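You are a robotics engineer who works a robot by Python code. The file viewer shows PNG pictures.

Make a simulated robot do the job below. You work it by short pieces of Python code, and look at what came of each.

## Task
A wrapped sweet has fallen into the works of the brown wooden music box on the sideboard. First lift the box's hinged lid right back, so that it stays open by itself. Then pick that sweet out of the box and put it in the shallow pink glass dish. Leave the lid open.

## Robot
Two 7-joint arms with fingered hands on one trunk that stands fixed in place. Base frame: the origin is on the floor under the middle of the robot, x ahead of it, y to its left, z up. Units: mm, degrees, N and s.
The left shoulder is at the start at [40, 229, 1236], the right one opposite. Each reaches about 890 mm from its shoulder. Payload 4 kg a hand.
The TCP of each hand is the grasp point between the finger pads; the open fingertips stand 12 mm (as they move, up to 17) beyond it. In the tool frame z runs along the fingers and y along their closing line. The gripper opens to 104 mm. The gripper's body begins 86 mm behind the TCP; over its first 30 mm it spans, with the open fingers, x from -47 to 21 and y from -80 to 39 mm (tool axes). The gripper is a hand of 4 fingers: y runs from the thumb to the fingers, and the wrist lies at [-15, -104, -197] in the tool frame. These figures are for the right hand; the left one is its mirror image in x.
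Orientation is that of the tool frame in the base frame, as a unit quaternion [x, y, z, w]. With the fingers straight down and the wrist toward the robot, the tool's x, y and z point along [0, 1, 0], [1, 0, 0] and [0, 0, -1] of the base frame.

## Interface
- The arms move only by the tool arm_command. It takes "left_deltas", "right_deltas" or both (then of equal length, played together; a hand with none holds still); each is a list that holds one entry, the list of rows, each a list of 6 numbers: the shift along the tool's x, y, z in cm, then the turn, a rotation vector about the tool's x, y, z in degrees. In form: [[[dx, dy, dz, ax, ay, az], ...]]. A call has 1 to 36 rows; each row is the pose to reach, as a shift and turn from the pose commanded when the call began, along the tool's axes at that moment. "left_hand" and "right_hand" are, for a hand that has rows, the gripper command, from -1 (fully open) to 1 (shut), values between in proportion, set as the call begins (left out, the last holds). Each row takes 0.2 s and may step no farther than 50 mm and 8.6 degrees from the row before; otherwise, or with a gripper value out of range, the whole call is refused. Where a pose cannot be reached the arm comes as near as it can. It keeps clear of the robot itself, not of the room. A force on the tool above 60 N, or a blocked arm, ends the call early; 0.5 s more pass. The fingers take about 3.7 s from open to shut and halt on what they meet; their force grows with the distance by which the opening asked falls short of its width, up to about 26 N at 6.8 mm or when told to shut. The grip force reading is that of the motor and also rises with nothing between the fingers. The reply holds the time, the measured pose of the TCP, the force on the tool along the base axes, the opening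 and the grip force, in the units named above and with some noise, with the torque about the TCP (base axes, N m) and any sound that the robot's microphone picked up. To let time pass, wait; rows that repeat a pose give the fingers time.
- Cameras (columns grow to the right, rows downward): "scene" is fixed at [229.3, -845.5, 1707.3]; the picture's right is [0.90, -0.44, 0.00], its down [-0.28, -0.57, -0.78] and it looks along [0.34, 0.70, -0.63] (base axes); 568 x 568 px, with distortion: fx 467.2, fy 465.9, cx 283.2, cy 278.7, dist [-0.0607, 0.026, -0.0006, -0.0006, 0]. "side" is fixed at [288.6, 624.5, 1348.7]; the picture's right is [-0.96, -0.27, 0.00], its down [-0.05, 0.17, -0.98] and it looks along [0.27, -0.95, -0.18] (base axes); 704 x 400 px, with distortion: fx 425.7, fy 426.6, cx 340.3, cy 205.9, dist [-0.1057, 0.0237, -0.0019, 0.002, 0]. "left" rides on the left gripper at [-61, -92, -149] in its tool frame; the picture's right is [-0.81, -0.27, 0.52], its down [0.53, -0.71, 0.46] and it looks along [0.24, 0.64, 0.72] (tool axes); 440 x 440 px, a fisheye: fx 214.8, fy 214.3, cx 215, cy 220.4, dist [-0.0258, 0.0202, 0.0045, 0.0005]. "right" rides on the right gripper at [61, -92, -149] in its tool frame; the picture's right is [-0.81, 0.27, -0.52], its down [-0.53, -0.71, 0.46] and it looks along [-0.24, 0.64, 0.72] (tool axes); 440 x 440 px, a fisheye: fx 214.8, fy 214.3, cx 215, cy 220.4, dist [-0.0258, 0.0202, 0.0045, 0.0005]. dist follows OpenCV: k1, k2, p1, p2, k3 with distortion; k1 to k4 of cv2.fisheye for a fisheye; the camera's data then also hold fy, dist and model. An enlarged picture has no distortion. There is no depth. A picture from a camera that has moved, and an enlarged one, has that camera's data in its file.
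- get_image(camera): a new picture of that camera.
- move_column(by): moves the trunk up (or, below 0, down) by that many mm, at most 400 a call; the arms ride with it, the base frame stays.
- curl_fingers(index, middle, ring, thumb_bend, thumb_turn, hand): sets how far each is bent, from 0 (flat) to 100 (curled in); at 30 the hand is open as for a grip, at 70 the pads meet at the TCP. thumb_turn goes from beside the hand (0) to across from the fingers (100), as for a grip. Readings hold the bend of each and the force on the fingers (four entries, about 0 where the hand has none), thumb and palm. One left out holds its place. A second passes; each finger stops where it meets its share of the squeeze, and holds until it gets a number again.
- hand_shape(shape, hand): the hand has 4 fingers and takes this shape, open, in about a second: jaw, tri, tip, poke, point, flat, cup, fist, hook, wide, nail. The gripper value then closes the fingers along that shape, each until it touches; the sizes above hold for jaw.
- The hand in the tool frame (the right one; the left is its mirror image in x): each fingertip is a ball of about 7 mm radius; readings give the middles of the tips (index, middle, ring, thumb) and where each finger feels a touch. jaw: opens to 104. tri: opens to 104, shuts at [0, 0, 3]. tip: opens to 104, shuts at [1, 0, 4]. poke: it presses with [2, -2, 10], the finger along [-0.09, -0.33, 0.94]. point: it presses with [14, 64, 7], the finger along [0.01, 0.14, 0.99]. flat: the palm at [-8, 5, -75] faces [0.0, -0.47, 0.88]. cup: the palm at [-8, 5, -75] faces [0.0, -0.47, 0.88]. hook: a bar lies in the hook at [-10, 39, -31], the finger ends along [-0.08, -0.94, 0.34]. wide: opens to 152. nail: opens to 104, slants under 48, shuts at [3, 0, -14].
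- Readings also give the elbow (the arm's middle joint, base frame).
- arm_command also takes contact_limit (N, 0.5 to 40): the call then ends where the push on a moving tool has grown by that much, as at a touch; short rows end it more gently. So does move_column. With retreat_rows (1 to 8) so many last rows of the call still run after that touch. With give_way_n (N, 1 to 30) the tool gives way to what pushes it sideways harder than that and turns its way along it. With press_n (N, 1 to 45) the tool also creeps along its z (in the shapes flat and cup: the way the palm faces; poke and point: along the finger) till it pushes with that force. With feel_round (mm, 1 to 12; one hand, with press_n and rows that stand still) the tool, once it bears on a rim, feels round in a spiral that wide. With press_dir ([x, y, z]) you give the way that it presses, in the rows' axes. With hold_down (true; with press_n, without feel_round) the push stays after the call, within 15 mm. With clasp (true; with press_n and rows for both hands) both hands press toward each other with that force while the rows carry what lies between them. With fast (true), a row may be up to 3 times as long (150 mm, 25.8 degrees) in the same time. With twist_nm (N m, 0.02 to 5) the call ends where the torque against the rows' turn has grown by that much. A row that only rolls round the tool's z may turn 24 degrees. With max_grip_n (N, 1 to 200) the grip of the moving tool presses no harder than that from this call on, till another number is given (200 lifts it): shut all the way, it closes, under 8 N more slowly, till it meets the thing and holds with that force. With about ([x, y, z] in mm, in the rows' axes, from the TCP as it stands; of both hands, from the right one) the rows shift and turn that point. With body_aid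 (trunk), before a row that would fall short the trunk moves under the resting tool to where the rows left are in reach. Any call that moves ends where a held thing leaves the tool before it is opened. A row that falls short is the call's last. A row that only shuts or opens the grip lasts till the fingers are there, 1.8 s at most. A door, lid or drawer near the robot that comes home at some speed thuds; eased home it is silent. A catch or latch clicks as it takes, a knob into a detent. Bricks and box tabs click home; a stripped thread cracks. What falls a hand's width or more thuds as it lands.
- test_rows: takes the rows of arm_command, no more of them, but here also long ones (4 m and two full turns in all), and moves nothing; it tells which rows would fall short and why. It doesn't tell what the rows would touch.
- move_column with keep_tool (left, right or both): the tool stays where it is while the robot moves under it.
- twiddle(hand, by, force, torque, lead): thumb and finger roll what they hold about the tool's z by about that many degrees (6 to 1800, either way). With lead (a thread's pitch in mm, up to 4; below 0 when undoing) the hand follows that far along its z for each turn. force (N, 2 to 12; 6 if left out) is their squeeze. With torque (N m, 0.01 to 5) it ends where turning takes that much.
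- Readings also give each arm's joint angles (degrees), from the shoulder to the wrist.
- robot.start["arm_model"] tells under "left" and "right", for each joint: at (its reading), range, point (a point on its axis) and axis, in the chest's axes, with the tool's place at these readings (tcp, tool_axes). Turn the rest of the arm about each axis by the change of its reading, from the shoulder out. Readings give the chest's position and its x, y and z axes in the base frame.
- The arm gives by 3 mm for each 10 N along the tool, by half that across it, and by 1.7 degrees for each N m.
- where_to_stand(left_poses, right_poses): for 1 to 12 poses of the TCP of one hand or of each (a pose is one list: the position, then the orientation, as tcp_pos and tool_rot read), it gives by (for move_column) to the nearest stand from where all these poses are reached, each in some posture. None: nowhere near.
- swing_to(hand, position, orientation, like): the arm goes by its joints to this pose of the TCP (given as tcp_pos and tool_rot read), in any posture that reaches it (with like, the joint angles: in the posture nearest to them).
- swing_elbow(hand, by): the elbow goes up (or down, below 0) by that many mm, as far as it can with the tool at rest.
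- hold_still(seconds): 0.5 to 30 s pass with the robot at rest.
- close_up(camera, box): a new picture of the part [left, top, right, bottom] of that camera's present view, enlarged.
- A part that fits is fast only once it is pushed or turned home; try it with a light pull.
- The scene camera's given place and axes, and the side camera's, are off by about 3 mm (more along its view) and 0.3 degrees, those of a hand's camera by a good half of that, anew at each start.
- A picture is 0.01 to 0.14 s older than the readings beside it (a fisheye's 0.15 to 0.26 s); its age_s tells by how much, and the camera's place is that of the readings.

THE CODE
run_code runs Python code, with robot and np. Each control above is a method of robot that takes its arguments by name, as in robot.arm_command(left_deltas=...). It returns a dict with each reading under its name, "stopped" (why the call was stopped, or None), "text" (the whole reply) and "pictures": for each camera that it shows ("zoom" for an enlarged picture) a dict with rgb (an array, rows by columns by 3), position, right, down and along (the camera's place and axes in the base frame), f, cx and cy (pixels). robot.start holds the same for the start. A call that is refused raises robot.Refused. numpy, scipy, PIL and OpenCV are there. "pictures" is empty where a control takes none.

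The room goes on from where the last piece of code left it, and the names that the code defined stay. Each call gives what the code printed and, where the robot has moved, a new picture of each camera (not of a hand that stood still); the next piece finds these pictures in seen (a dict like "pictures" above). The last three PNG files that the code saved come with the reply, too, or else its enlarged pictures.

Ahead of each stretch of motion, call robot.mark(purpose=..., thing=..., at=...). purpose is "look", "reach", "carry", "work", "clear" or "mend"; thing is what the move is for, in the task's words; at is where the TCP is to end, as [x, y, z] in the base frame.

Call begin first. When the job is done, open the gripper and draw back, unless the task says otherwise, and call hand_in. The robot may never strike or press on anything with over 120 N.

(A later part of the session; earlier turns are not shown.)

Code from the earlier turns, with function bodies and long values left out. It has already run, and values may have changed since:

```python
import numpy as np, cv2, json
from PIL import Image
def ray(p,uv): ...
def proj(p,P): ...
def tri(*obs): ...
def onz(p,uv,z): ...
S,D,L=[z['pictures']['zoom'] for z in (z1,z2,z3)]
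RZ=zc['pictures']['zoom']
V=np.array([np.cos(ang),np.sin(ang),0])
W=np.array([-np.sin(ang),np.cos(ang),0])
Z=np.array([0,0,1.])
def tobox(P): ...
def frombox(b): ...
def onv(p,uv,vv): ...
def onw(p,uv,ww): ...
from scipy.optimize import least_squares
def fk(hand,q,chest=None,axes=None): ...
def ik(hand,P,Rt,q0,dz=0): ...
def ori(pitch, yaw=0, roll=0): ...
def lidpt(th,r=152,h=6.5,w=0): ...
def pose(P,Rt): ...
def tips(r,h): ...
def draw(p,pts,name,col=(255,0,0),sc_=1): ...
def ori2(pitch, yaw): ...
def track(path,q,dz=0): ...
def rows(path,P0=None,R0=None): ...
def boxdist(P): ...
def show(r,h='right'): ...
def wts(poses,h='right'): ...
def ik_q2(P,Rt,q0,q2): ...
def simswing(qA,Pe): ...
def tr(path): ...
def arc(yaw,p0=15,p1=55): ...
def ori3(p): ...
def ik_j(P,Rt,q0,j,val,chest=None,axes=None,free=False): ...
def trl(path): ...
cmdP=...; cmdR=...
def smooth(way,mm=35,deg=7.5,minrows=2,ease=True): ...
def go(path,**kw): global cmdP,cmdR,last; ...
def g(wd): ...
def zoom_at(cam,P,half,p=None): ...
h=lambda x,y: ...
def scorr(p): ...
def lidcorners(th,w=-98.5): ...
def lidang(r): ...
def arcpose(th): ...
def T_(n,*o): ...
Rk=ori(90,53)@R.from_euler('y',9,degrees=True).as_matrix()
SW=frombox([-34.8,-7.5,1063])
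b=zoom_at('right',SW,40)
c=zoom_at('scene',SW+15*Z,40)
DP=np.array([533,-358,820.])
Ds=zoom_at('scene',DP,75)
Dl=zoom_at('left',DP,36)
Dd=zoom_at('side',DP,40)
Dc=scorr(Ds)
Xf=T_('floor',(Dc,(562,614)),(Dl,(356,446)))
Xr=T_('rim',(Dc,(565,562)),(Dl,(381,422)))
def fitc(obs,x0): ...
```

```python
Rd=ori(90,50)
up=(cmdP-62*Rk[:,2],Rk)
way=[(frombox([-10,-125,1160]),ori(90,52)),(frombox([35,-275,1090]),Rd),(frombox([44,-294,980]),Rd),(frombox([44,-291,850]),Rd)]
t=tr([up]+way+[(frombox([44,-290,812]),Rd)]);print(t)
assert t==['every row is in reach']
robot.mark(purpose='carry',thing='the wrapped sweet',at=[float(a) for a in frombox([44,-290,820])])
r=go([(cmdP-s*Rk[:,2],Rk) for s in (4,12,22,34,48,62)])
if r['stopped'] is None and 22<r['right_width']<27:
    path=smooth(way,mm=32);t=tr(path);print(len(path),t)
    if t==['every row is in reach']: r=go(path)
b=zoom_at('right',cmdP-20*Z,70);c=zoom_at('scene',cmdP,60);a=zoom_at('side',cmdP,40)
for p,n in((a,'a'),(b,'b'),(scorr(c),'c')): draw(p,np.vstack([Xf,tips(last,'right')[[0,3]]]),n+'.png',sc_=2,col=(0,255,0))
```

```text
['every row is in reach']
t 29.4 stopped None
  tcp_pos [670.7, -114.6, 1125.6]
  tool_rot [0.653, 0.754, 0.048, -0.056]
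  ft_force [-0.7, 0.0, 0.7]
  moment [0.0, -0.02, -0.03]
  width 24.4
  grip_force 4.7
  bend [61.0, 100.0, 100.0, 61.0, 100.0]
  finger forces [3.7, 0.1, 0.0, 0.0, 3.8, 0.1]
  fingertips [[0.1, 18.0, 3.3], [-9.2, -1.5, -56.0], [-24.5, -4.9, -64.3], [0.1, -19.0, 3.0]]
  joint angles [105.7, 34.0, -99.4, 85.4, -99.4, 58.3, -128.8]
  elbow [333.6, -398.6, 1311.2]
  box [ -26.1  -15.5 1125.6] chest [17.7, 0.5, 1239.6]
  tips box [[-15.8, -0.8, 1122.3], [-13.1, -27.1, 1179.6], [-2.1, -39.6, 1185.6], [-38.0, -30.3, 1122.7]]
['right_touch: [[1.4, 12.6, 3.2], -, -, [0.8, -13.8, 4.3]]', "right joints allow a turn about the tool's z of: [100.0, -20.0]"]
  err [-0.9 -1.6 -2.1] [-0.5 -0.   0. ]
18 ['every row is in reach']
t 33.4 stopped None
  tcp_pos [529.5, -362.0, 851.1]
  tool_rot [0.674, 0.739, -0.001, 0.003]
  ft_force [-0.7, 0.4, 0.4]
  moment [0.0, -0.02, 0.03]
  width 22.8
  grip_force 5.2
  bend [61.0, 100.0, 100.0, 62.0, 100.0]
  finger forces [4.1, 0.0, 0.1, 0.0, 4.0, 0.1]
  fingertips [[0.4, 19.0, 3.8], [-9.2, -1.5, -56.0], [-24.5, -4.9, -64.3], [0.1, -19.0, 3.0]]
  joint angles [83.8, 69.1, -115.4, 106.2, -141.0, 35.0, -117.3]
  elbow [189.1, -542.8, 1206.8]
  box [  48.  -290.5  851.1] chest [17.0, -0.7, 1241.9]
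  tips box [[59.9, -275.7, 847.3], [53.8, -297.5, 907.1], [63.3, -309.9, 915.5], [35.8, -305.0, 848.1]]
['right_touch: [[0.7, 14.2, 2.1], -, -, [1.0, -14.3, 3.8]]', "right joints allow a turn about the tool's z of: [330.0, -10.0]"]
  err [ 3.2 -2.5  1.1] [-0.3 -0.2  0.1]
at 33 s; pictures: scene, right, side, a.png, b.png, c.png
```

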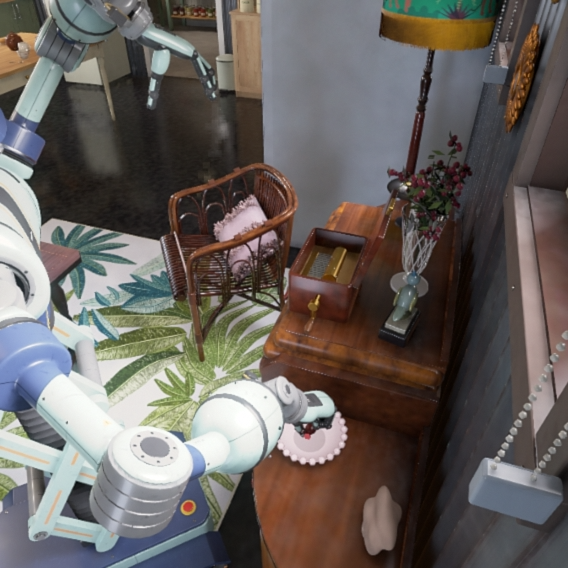

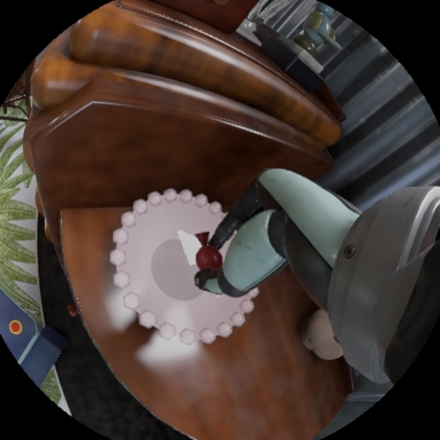

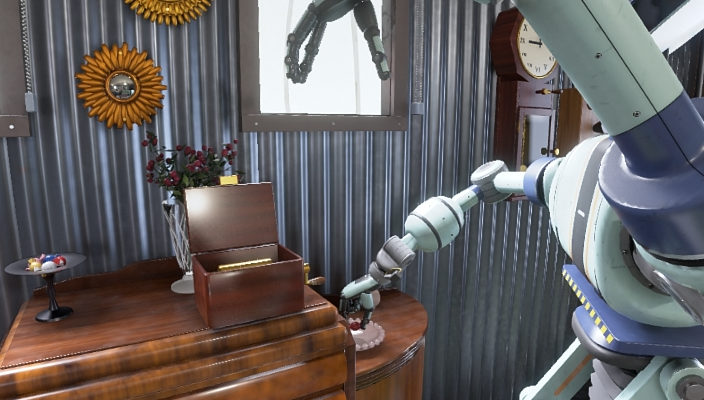

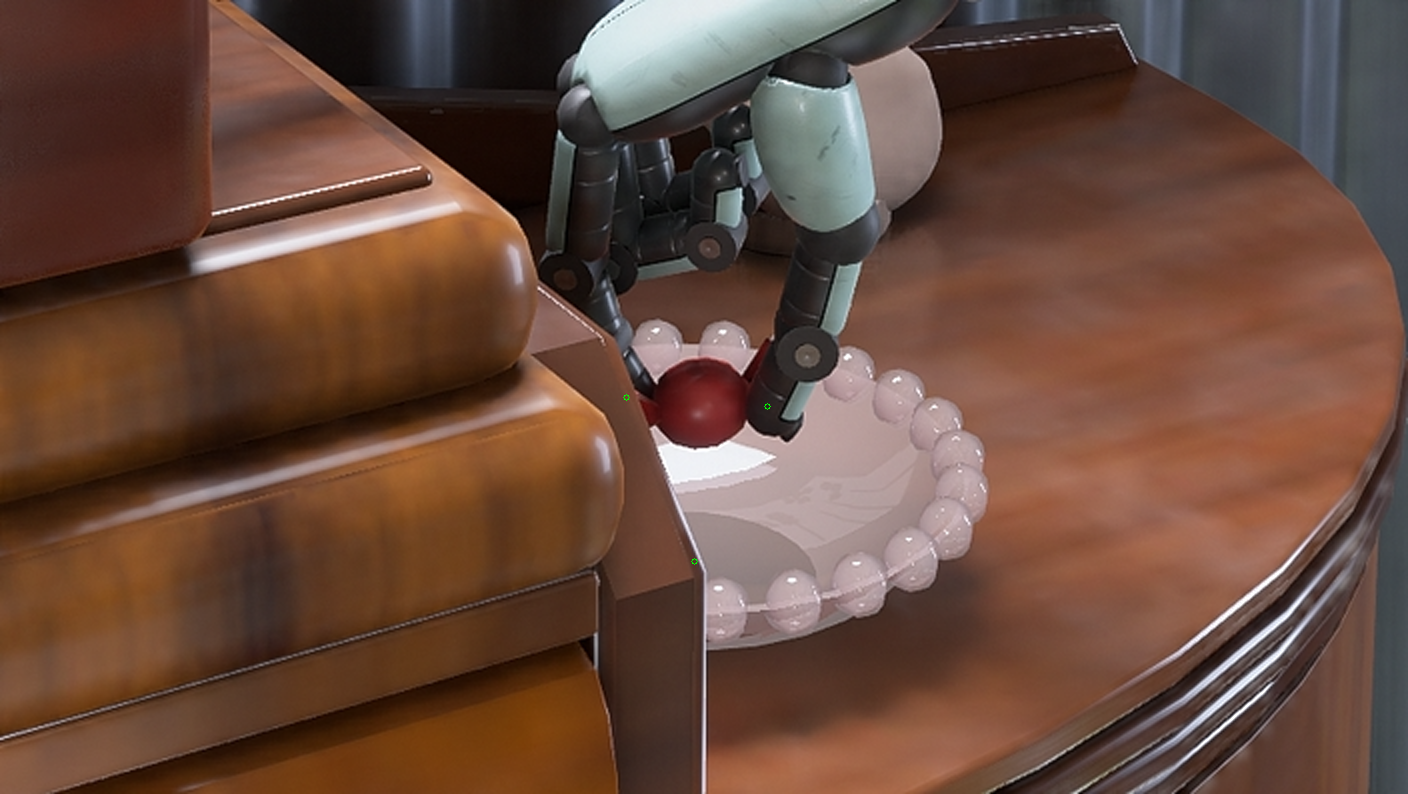

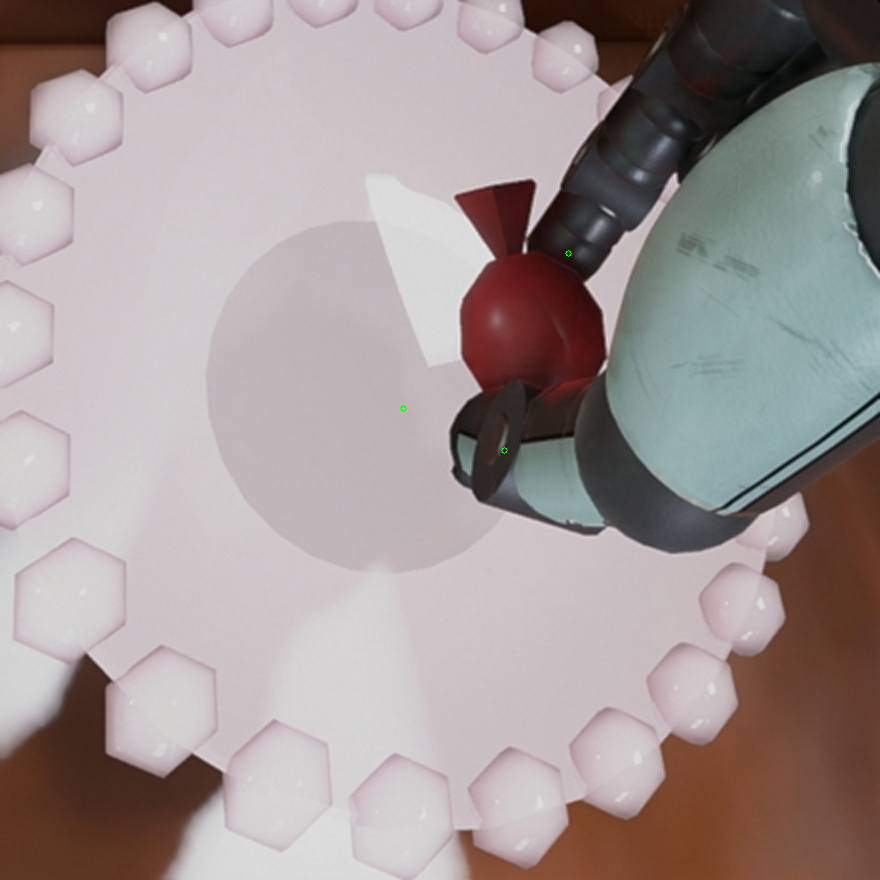

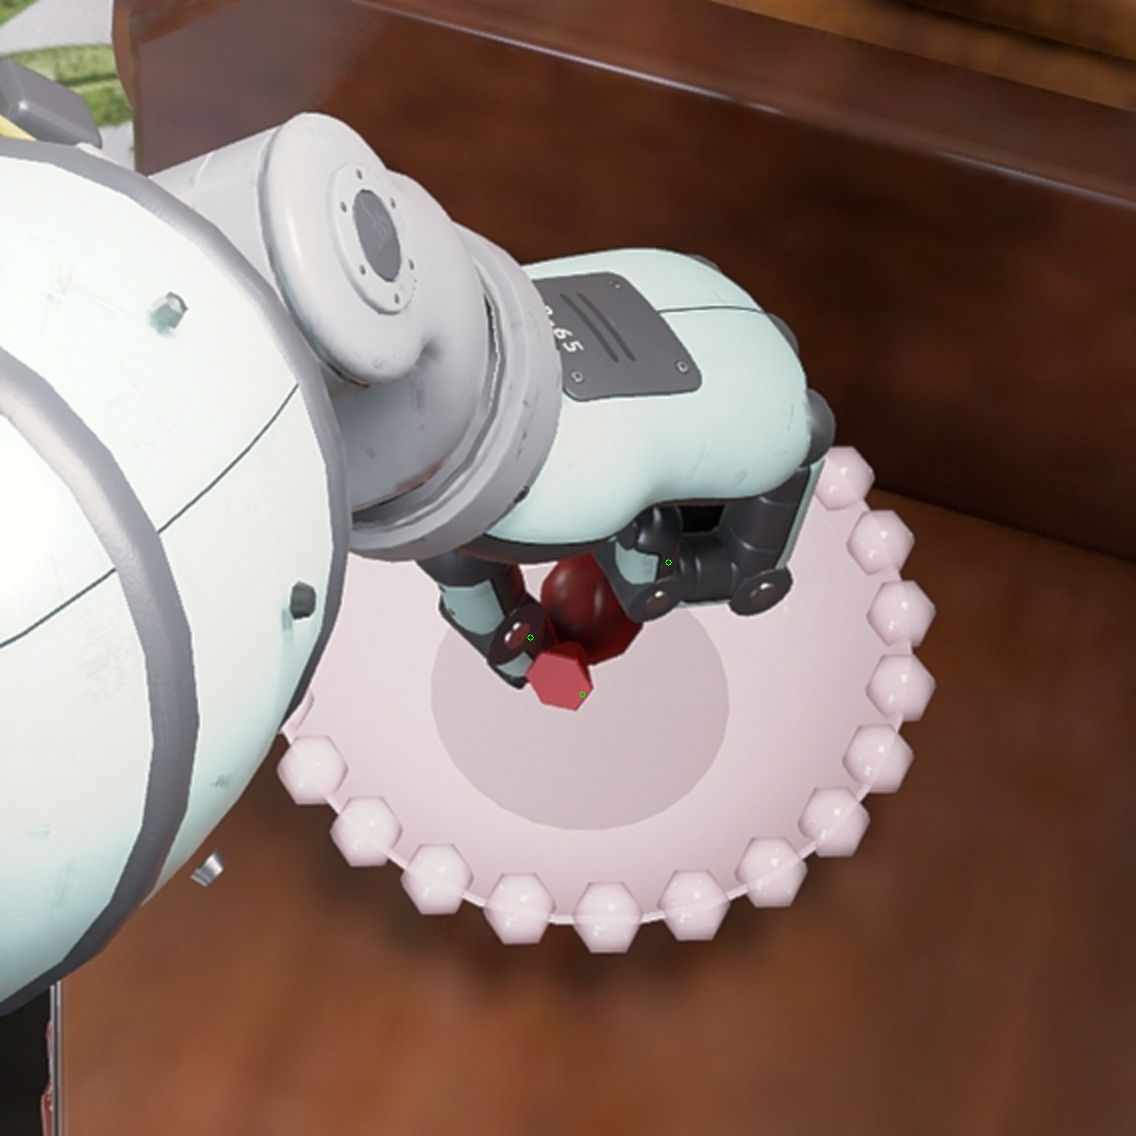

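```python
P1=cmdP.copy()
r=go([(P1-s*Z+(-5*V+3*W)*min(1,s/20),Rd) for s in (5,10,15,20,24,27,29,31,33,35,37)],contact_limit=1.5)
b=zoom_at('right',cmdP,60);a=zoom_at('side',cmdP,30)
```

```text
t 36.0 stopped stopped in row 10 (right hand): the force on the tool changed by as much as was asked; the commanded pose now lies on the row's line, as far along as the tool got
  tcp_pos [527.5, -355.8, 818.6]
  tool_rot [0.674, 0.738, -0.001, 0.003]
  ft_force [-1.2, -0.5, 0.4]
  moment [0.0, -0.01, 0.02]
  width 22.8
  grip_force 4.9
  bend [61.0, 100.0, 100.0, 62.0, 100.0]
  finger forces [4.1, 0.1, 0.0, 0.1, 4.3, 0.0]
  fingertips [[0.4, 19.0, 3.8], [-9.2, -1.5, -56.0], [-24.5, -4.9, -64.3], [0.1, -19.0, 3.0]]
  joint angles [78.1, 66.8, -113.8, 103.8, -147.3, 33.6, -112.0]
  elbow [196.8, -537.5, 1191.0]
  box [  42.2 -287.5  818.6] chest [17.3, -0.6, 1241.9]
  tips box [[54.2, -272.7, 814.8], [48.0, -294.5, 874.6], [57.5, -306.9, 883.0], [30.0, -302.0, 815.6]]
['right_touch: [[0.6, 13.3, 2.9], -, -, [0.6, -13.7, 4.1]]', "right joints allow a turn about the tool's z of: [330.0, -20.0]", "stopped in row 10 (right hand): the force on the tool changed by as much as was asked; the commanded pose now lies on the row's line, as far along as the tool got"]
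  err [ 2.6 -1.9  5.6] [-0.3 -0.2 -0. ]
at 36 s; pictures: scene, right, side, 226_zoom.png, 228_zoom.png
```

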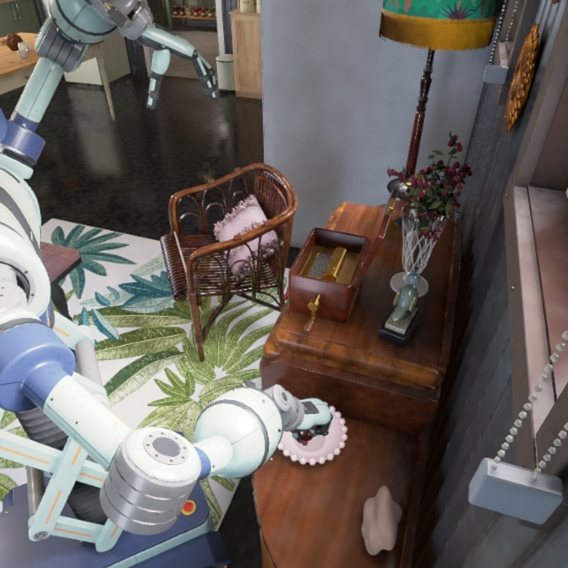

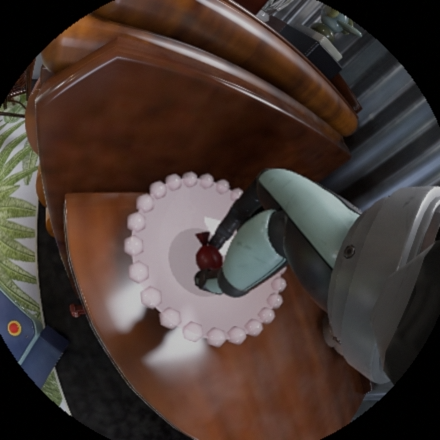

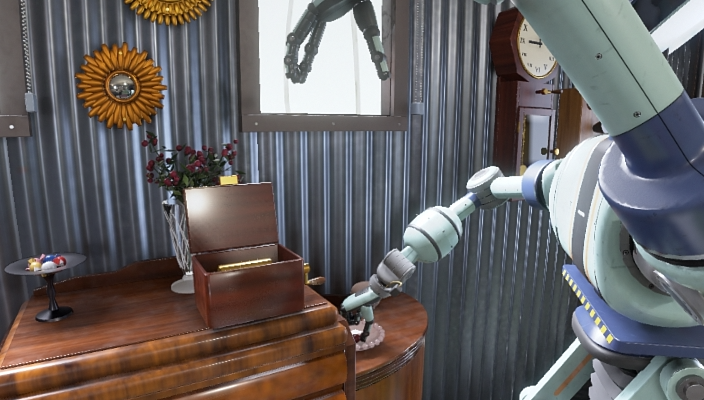

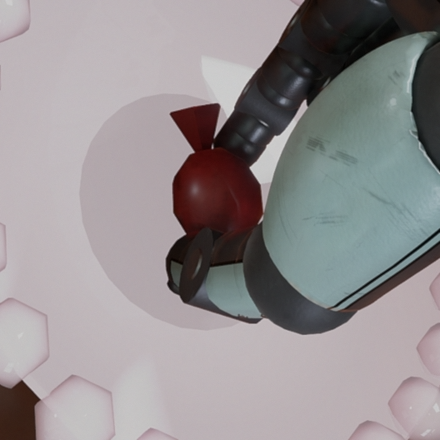

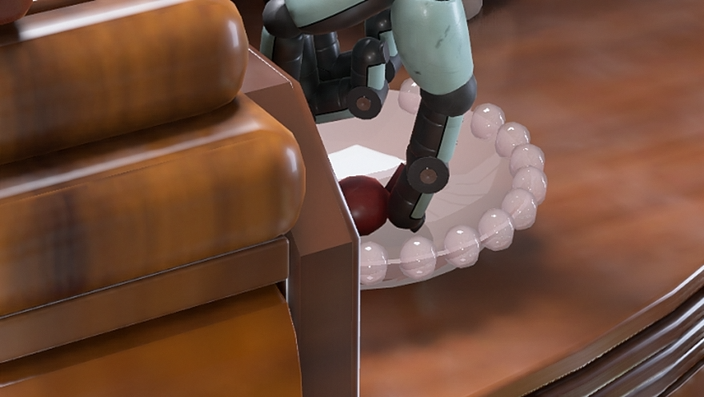

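```python
Rn=cmdR.copy();P1=cmdP.copy()
end=(frombox([0,-335,1030]),Rn)
t=tr([(P1+45*Z,Rn),end]);print(t)
robot.mark(purpose='clear',thing='the wrapped sweet',at=[float(a) for a in end[0]])
r=go([(P1,Rn)]+[(P1+s*Z,Rn) for s in (5,16,32,48)],right_hand=g(42))
if r['stopped'] is None and t==['every row is in reach']:
    r=go(smooth([end],mm=26),right_hand=-1)
c=zoom_at('scene',Xf,60);c2=robot.close_up(camera='scene',box=[275,150,455,330])['pictures']['zoom'];a=robot.close_up(camera='side',box=[130,160,440,370])
```

```text
['every row is in reach']
t 39.0 stopped None
  tcp_pos [526.7, -356.8, 866.8]
  tool_rot [0.674, 0.738, -0.001, 0.003]
  ft_force [-0.8, 0.0, -0.9]
  moment [0.0, 0.02, -0.03]
  width 42.0
  grip_force 0.1
  bend [53.0, 93.0, 95.0, 54.0, 100.0]
  finger forces [0.1, 0.1, 0.0, 0.0, 0.0, 0.0]
  fingertips [[-0.4, 27.6, 4.6], [-9.2, -4.1, -47.9], [-24.3, -7.2, -55.6], [-0.1, -29.6, 2.1]]
  joint angles [84.7, 70.4, -113.8, 109.0, -139.4, 37.8, -118.7]
  elbow [181.5, -543.9, 1207.4]
  box [  42.4 -288.8  866.8] chest [17.0, -0.6, 1241.9]
  tips box [[60.5, -267.9, 862.3], [46.5, -297.8, 914.7], [56.0, -309.8, 922.5], [23.4, -311.5, 864.6]]
["right joints allow a turn about the tool's z of: [330.0, -10.0]"]
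  err [-0.8 -1.   0.2] [-0. -0. -0.]
t 41.0 stopped None
  tcp_pos [464.8, -358.6, 1029.4]
  tool_rot [0.674, 0.739, 0.0, 0.005]
  ft_force [1.0, -0.6, 0.3]
  moment [0.0, 0.02, 0.0]
  width 97.7
  grip_force 0.1
  bend [30.0, 93.0, 95.0, 35.0, 97.0]
  finger forces [0.1, 0.1, 0.1, 0.0, 0.0, 0.0]
  fingertips [[0.3, 59.3, 2.7], [-9.2, -4.1, -47.9], [-24.3, -7.2, -55.6], [0.6, -59.1, 0.4]]
  joint angles [100.7, 86.8, -103.0, 128.8, -116.9, 58.7, -135.6]
  elbow [85.1, -572.3, 1239.9]
  box [  -0.3 -333.7 1029.4] chest [16.9, -0.5, 1241.9]
  tips box [[37.6, -288.0, 1027.1], [3.7, -342.8, 1077.3], [13.2, -354.8, 1085.1], [-38.7, -378.6, 1028.6]]
["right joints allow a turn about the tool's z of: [320.0, -20.0]"]
  err [ 0.7  1.1 -0.6] [-0.1 -0.2  0.1]
at 43 s; pictures: scene, right, side, 234_zoom.png, 235_zoom.png, 236_zoom.png
```

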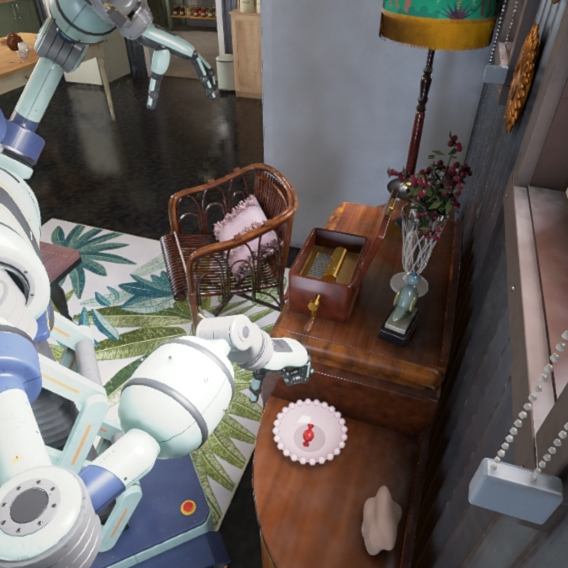

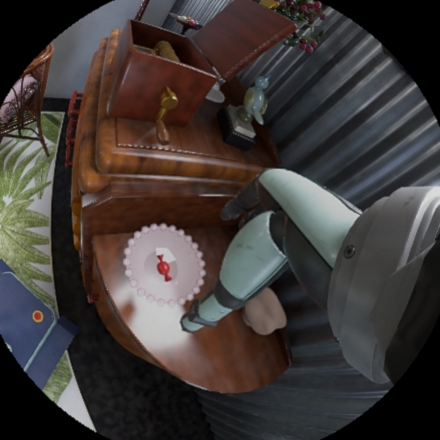

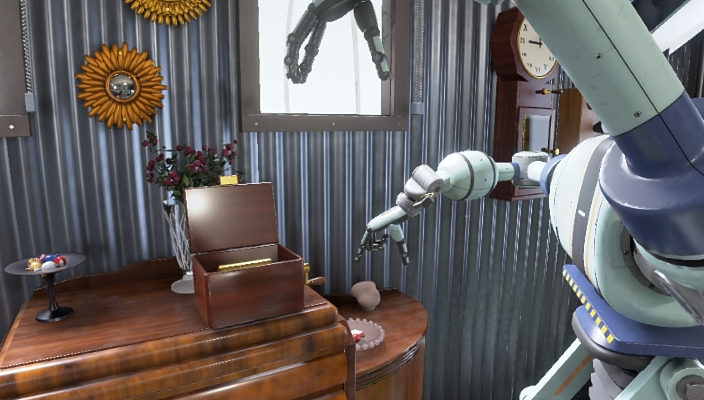

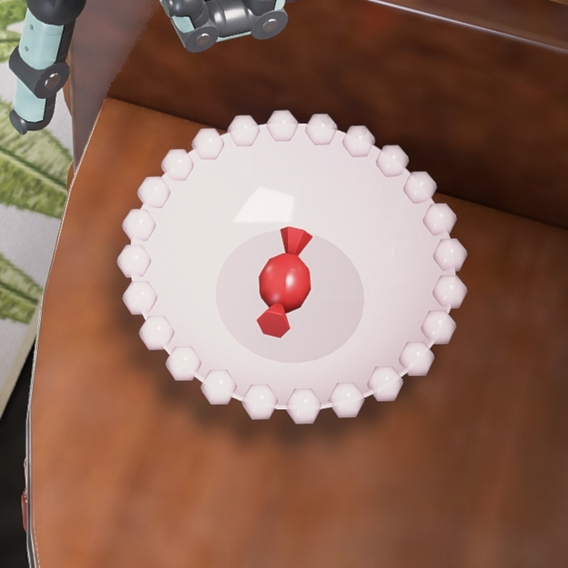

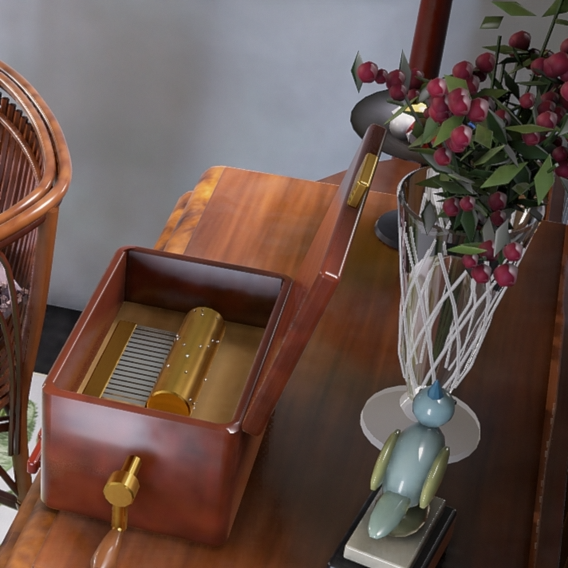

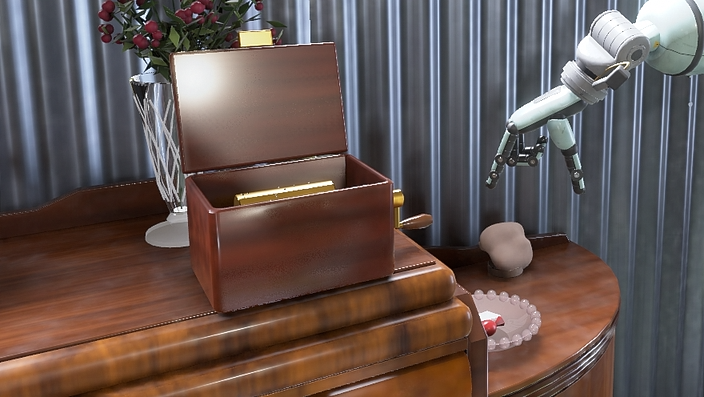

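Request:
hand_in()

```text
Handed in.
```

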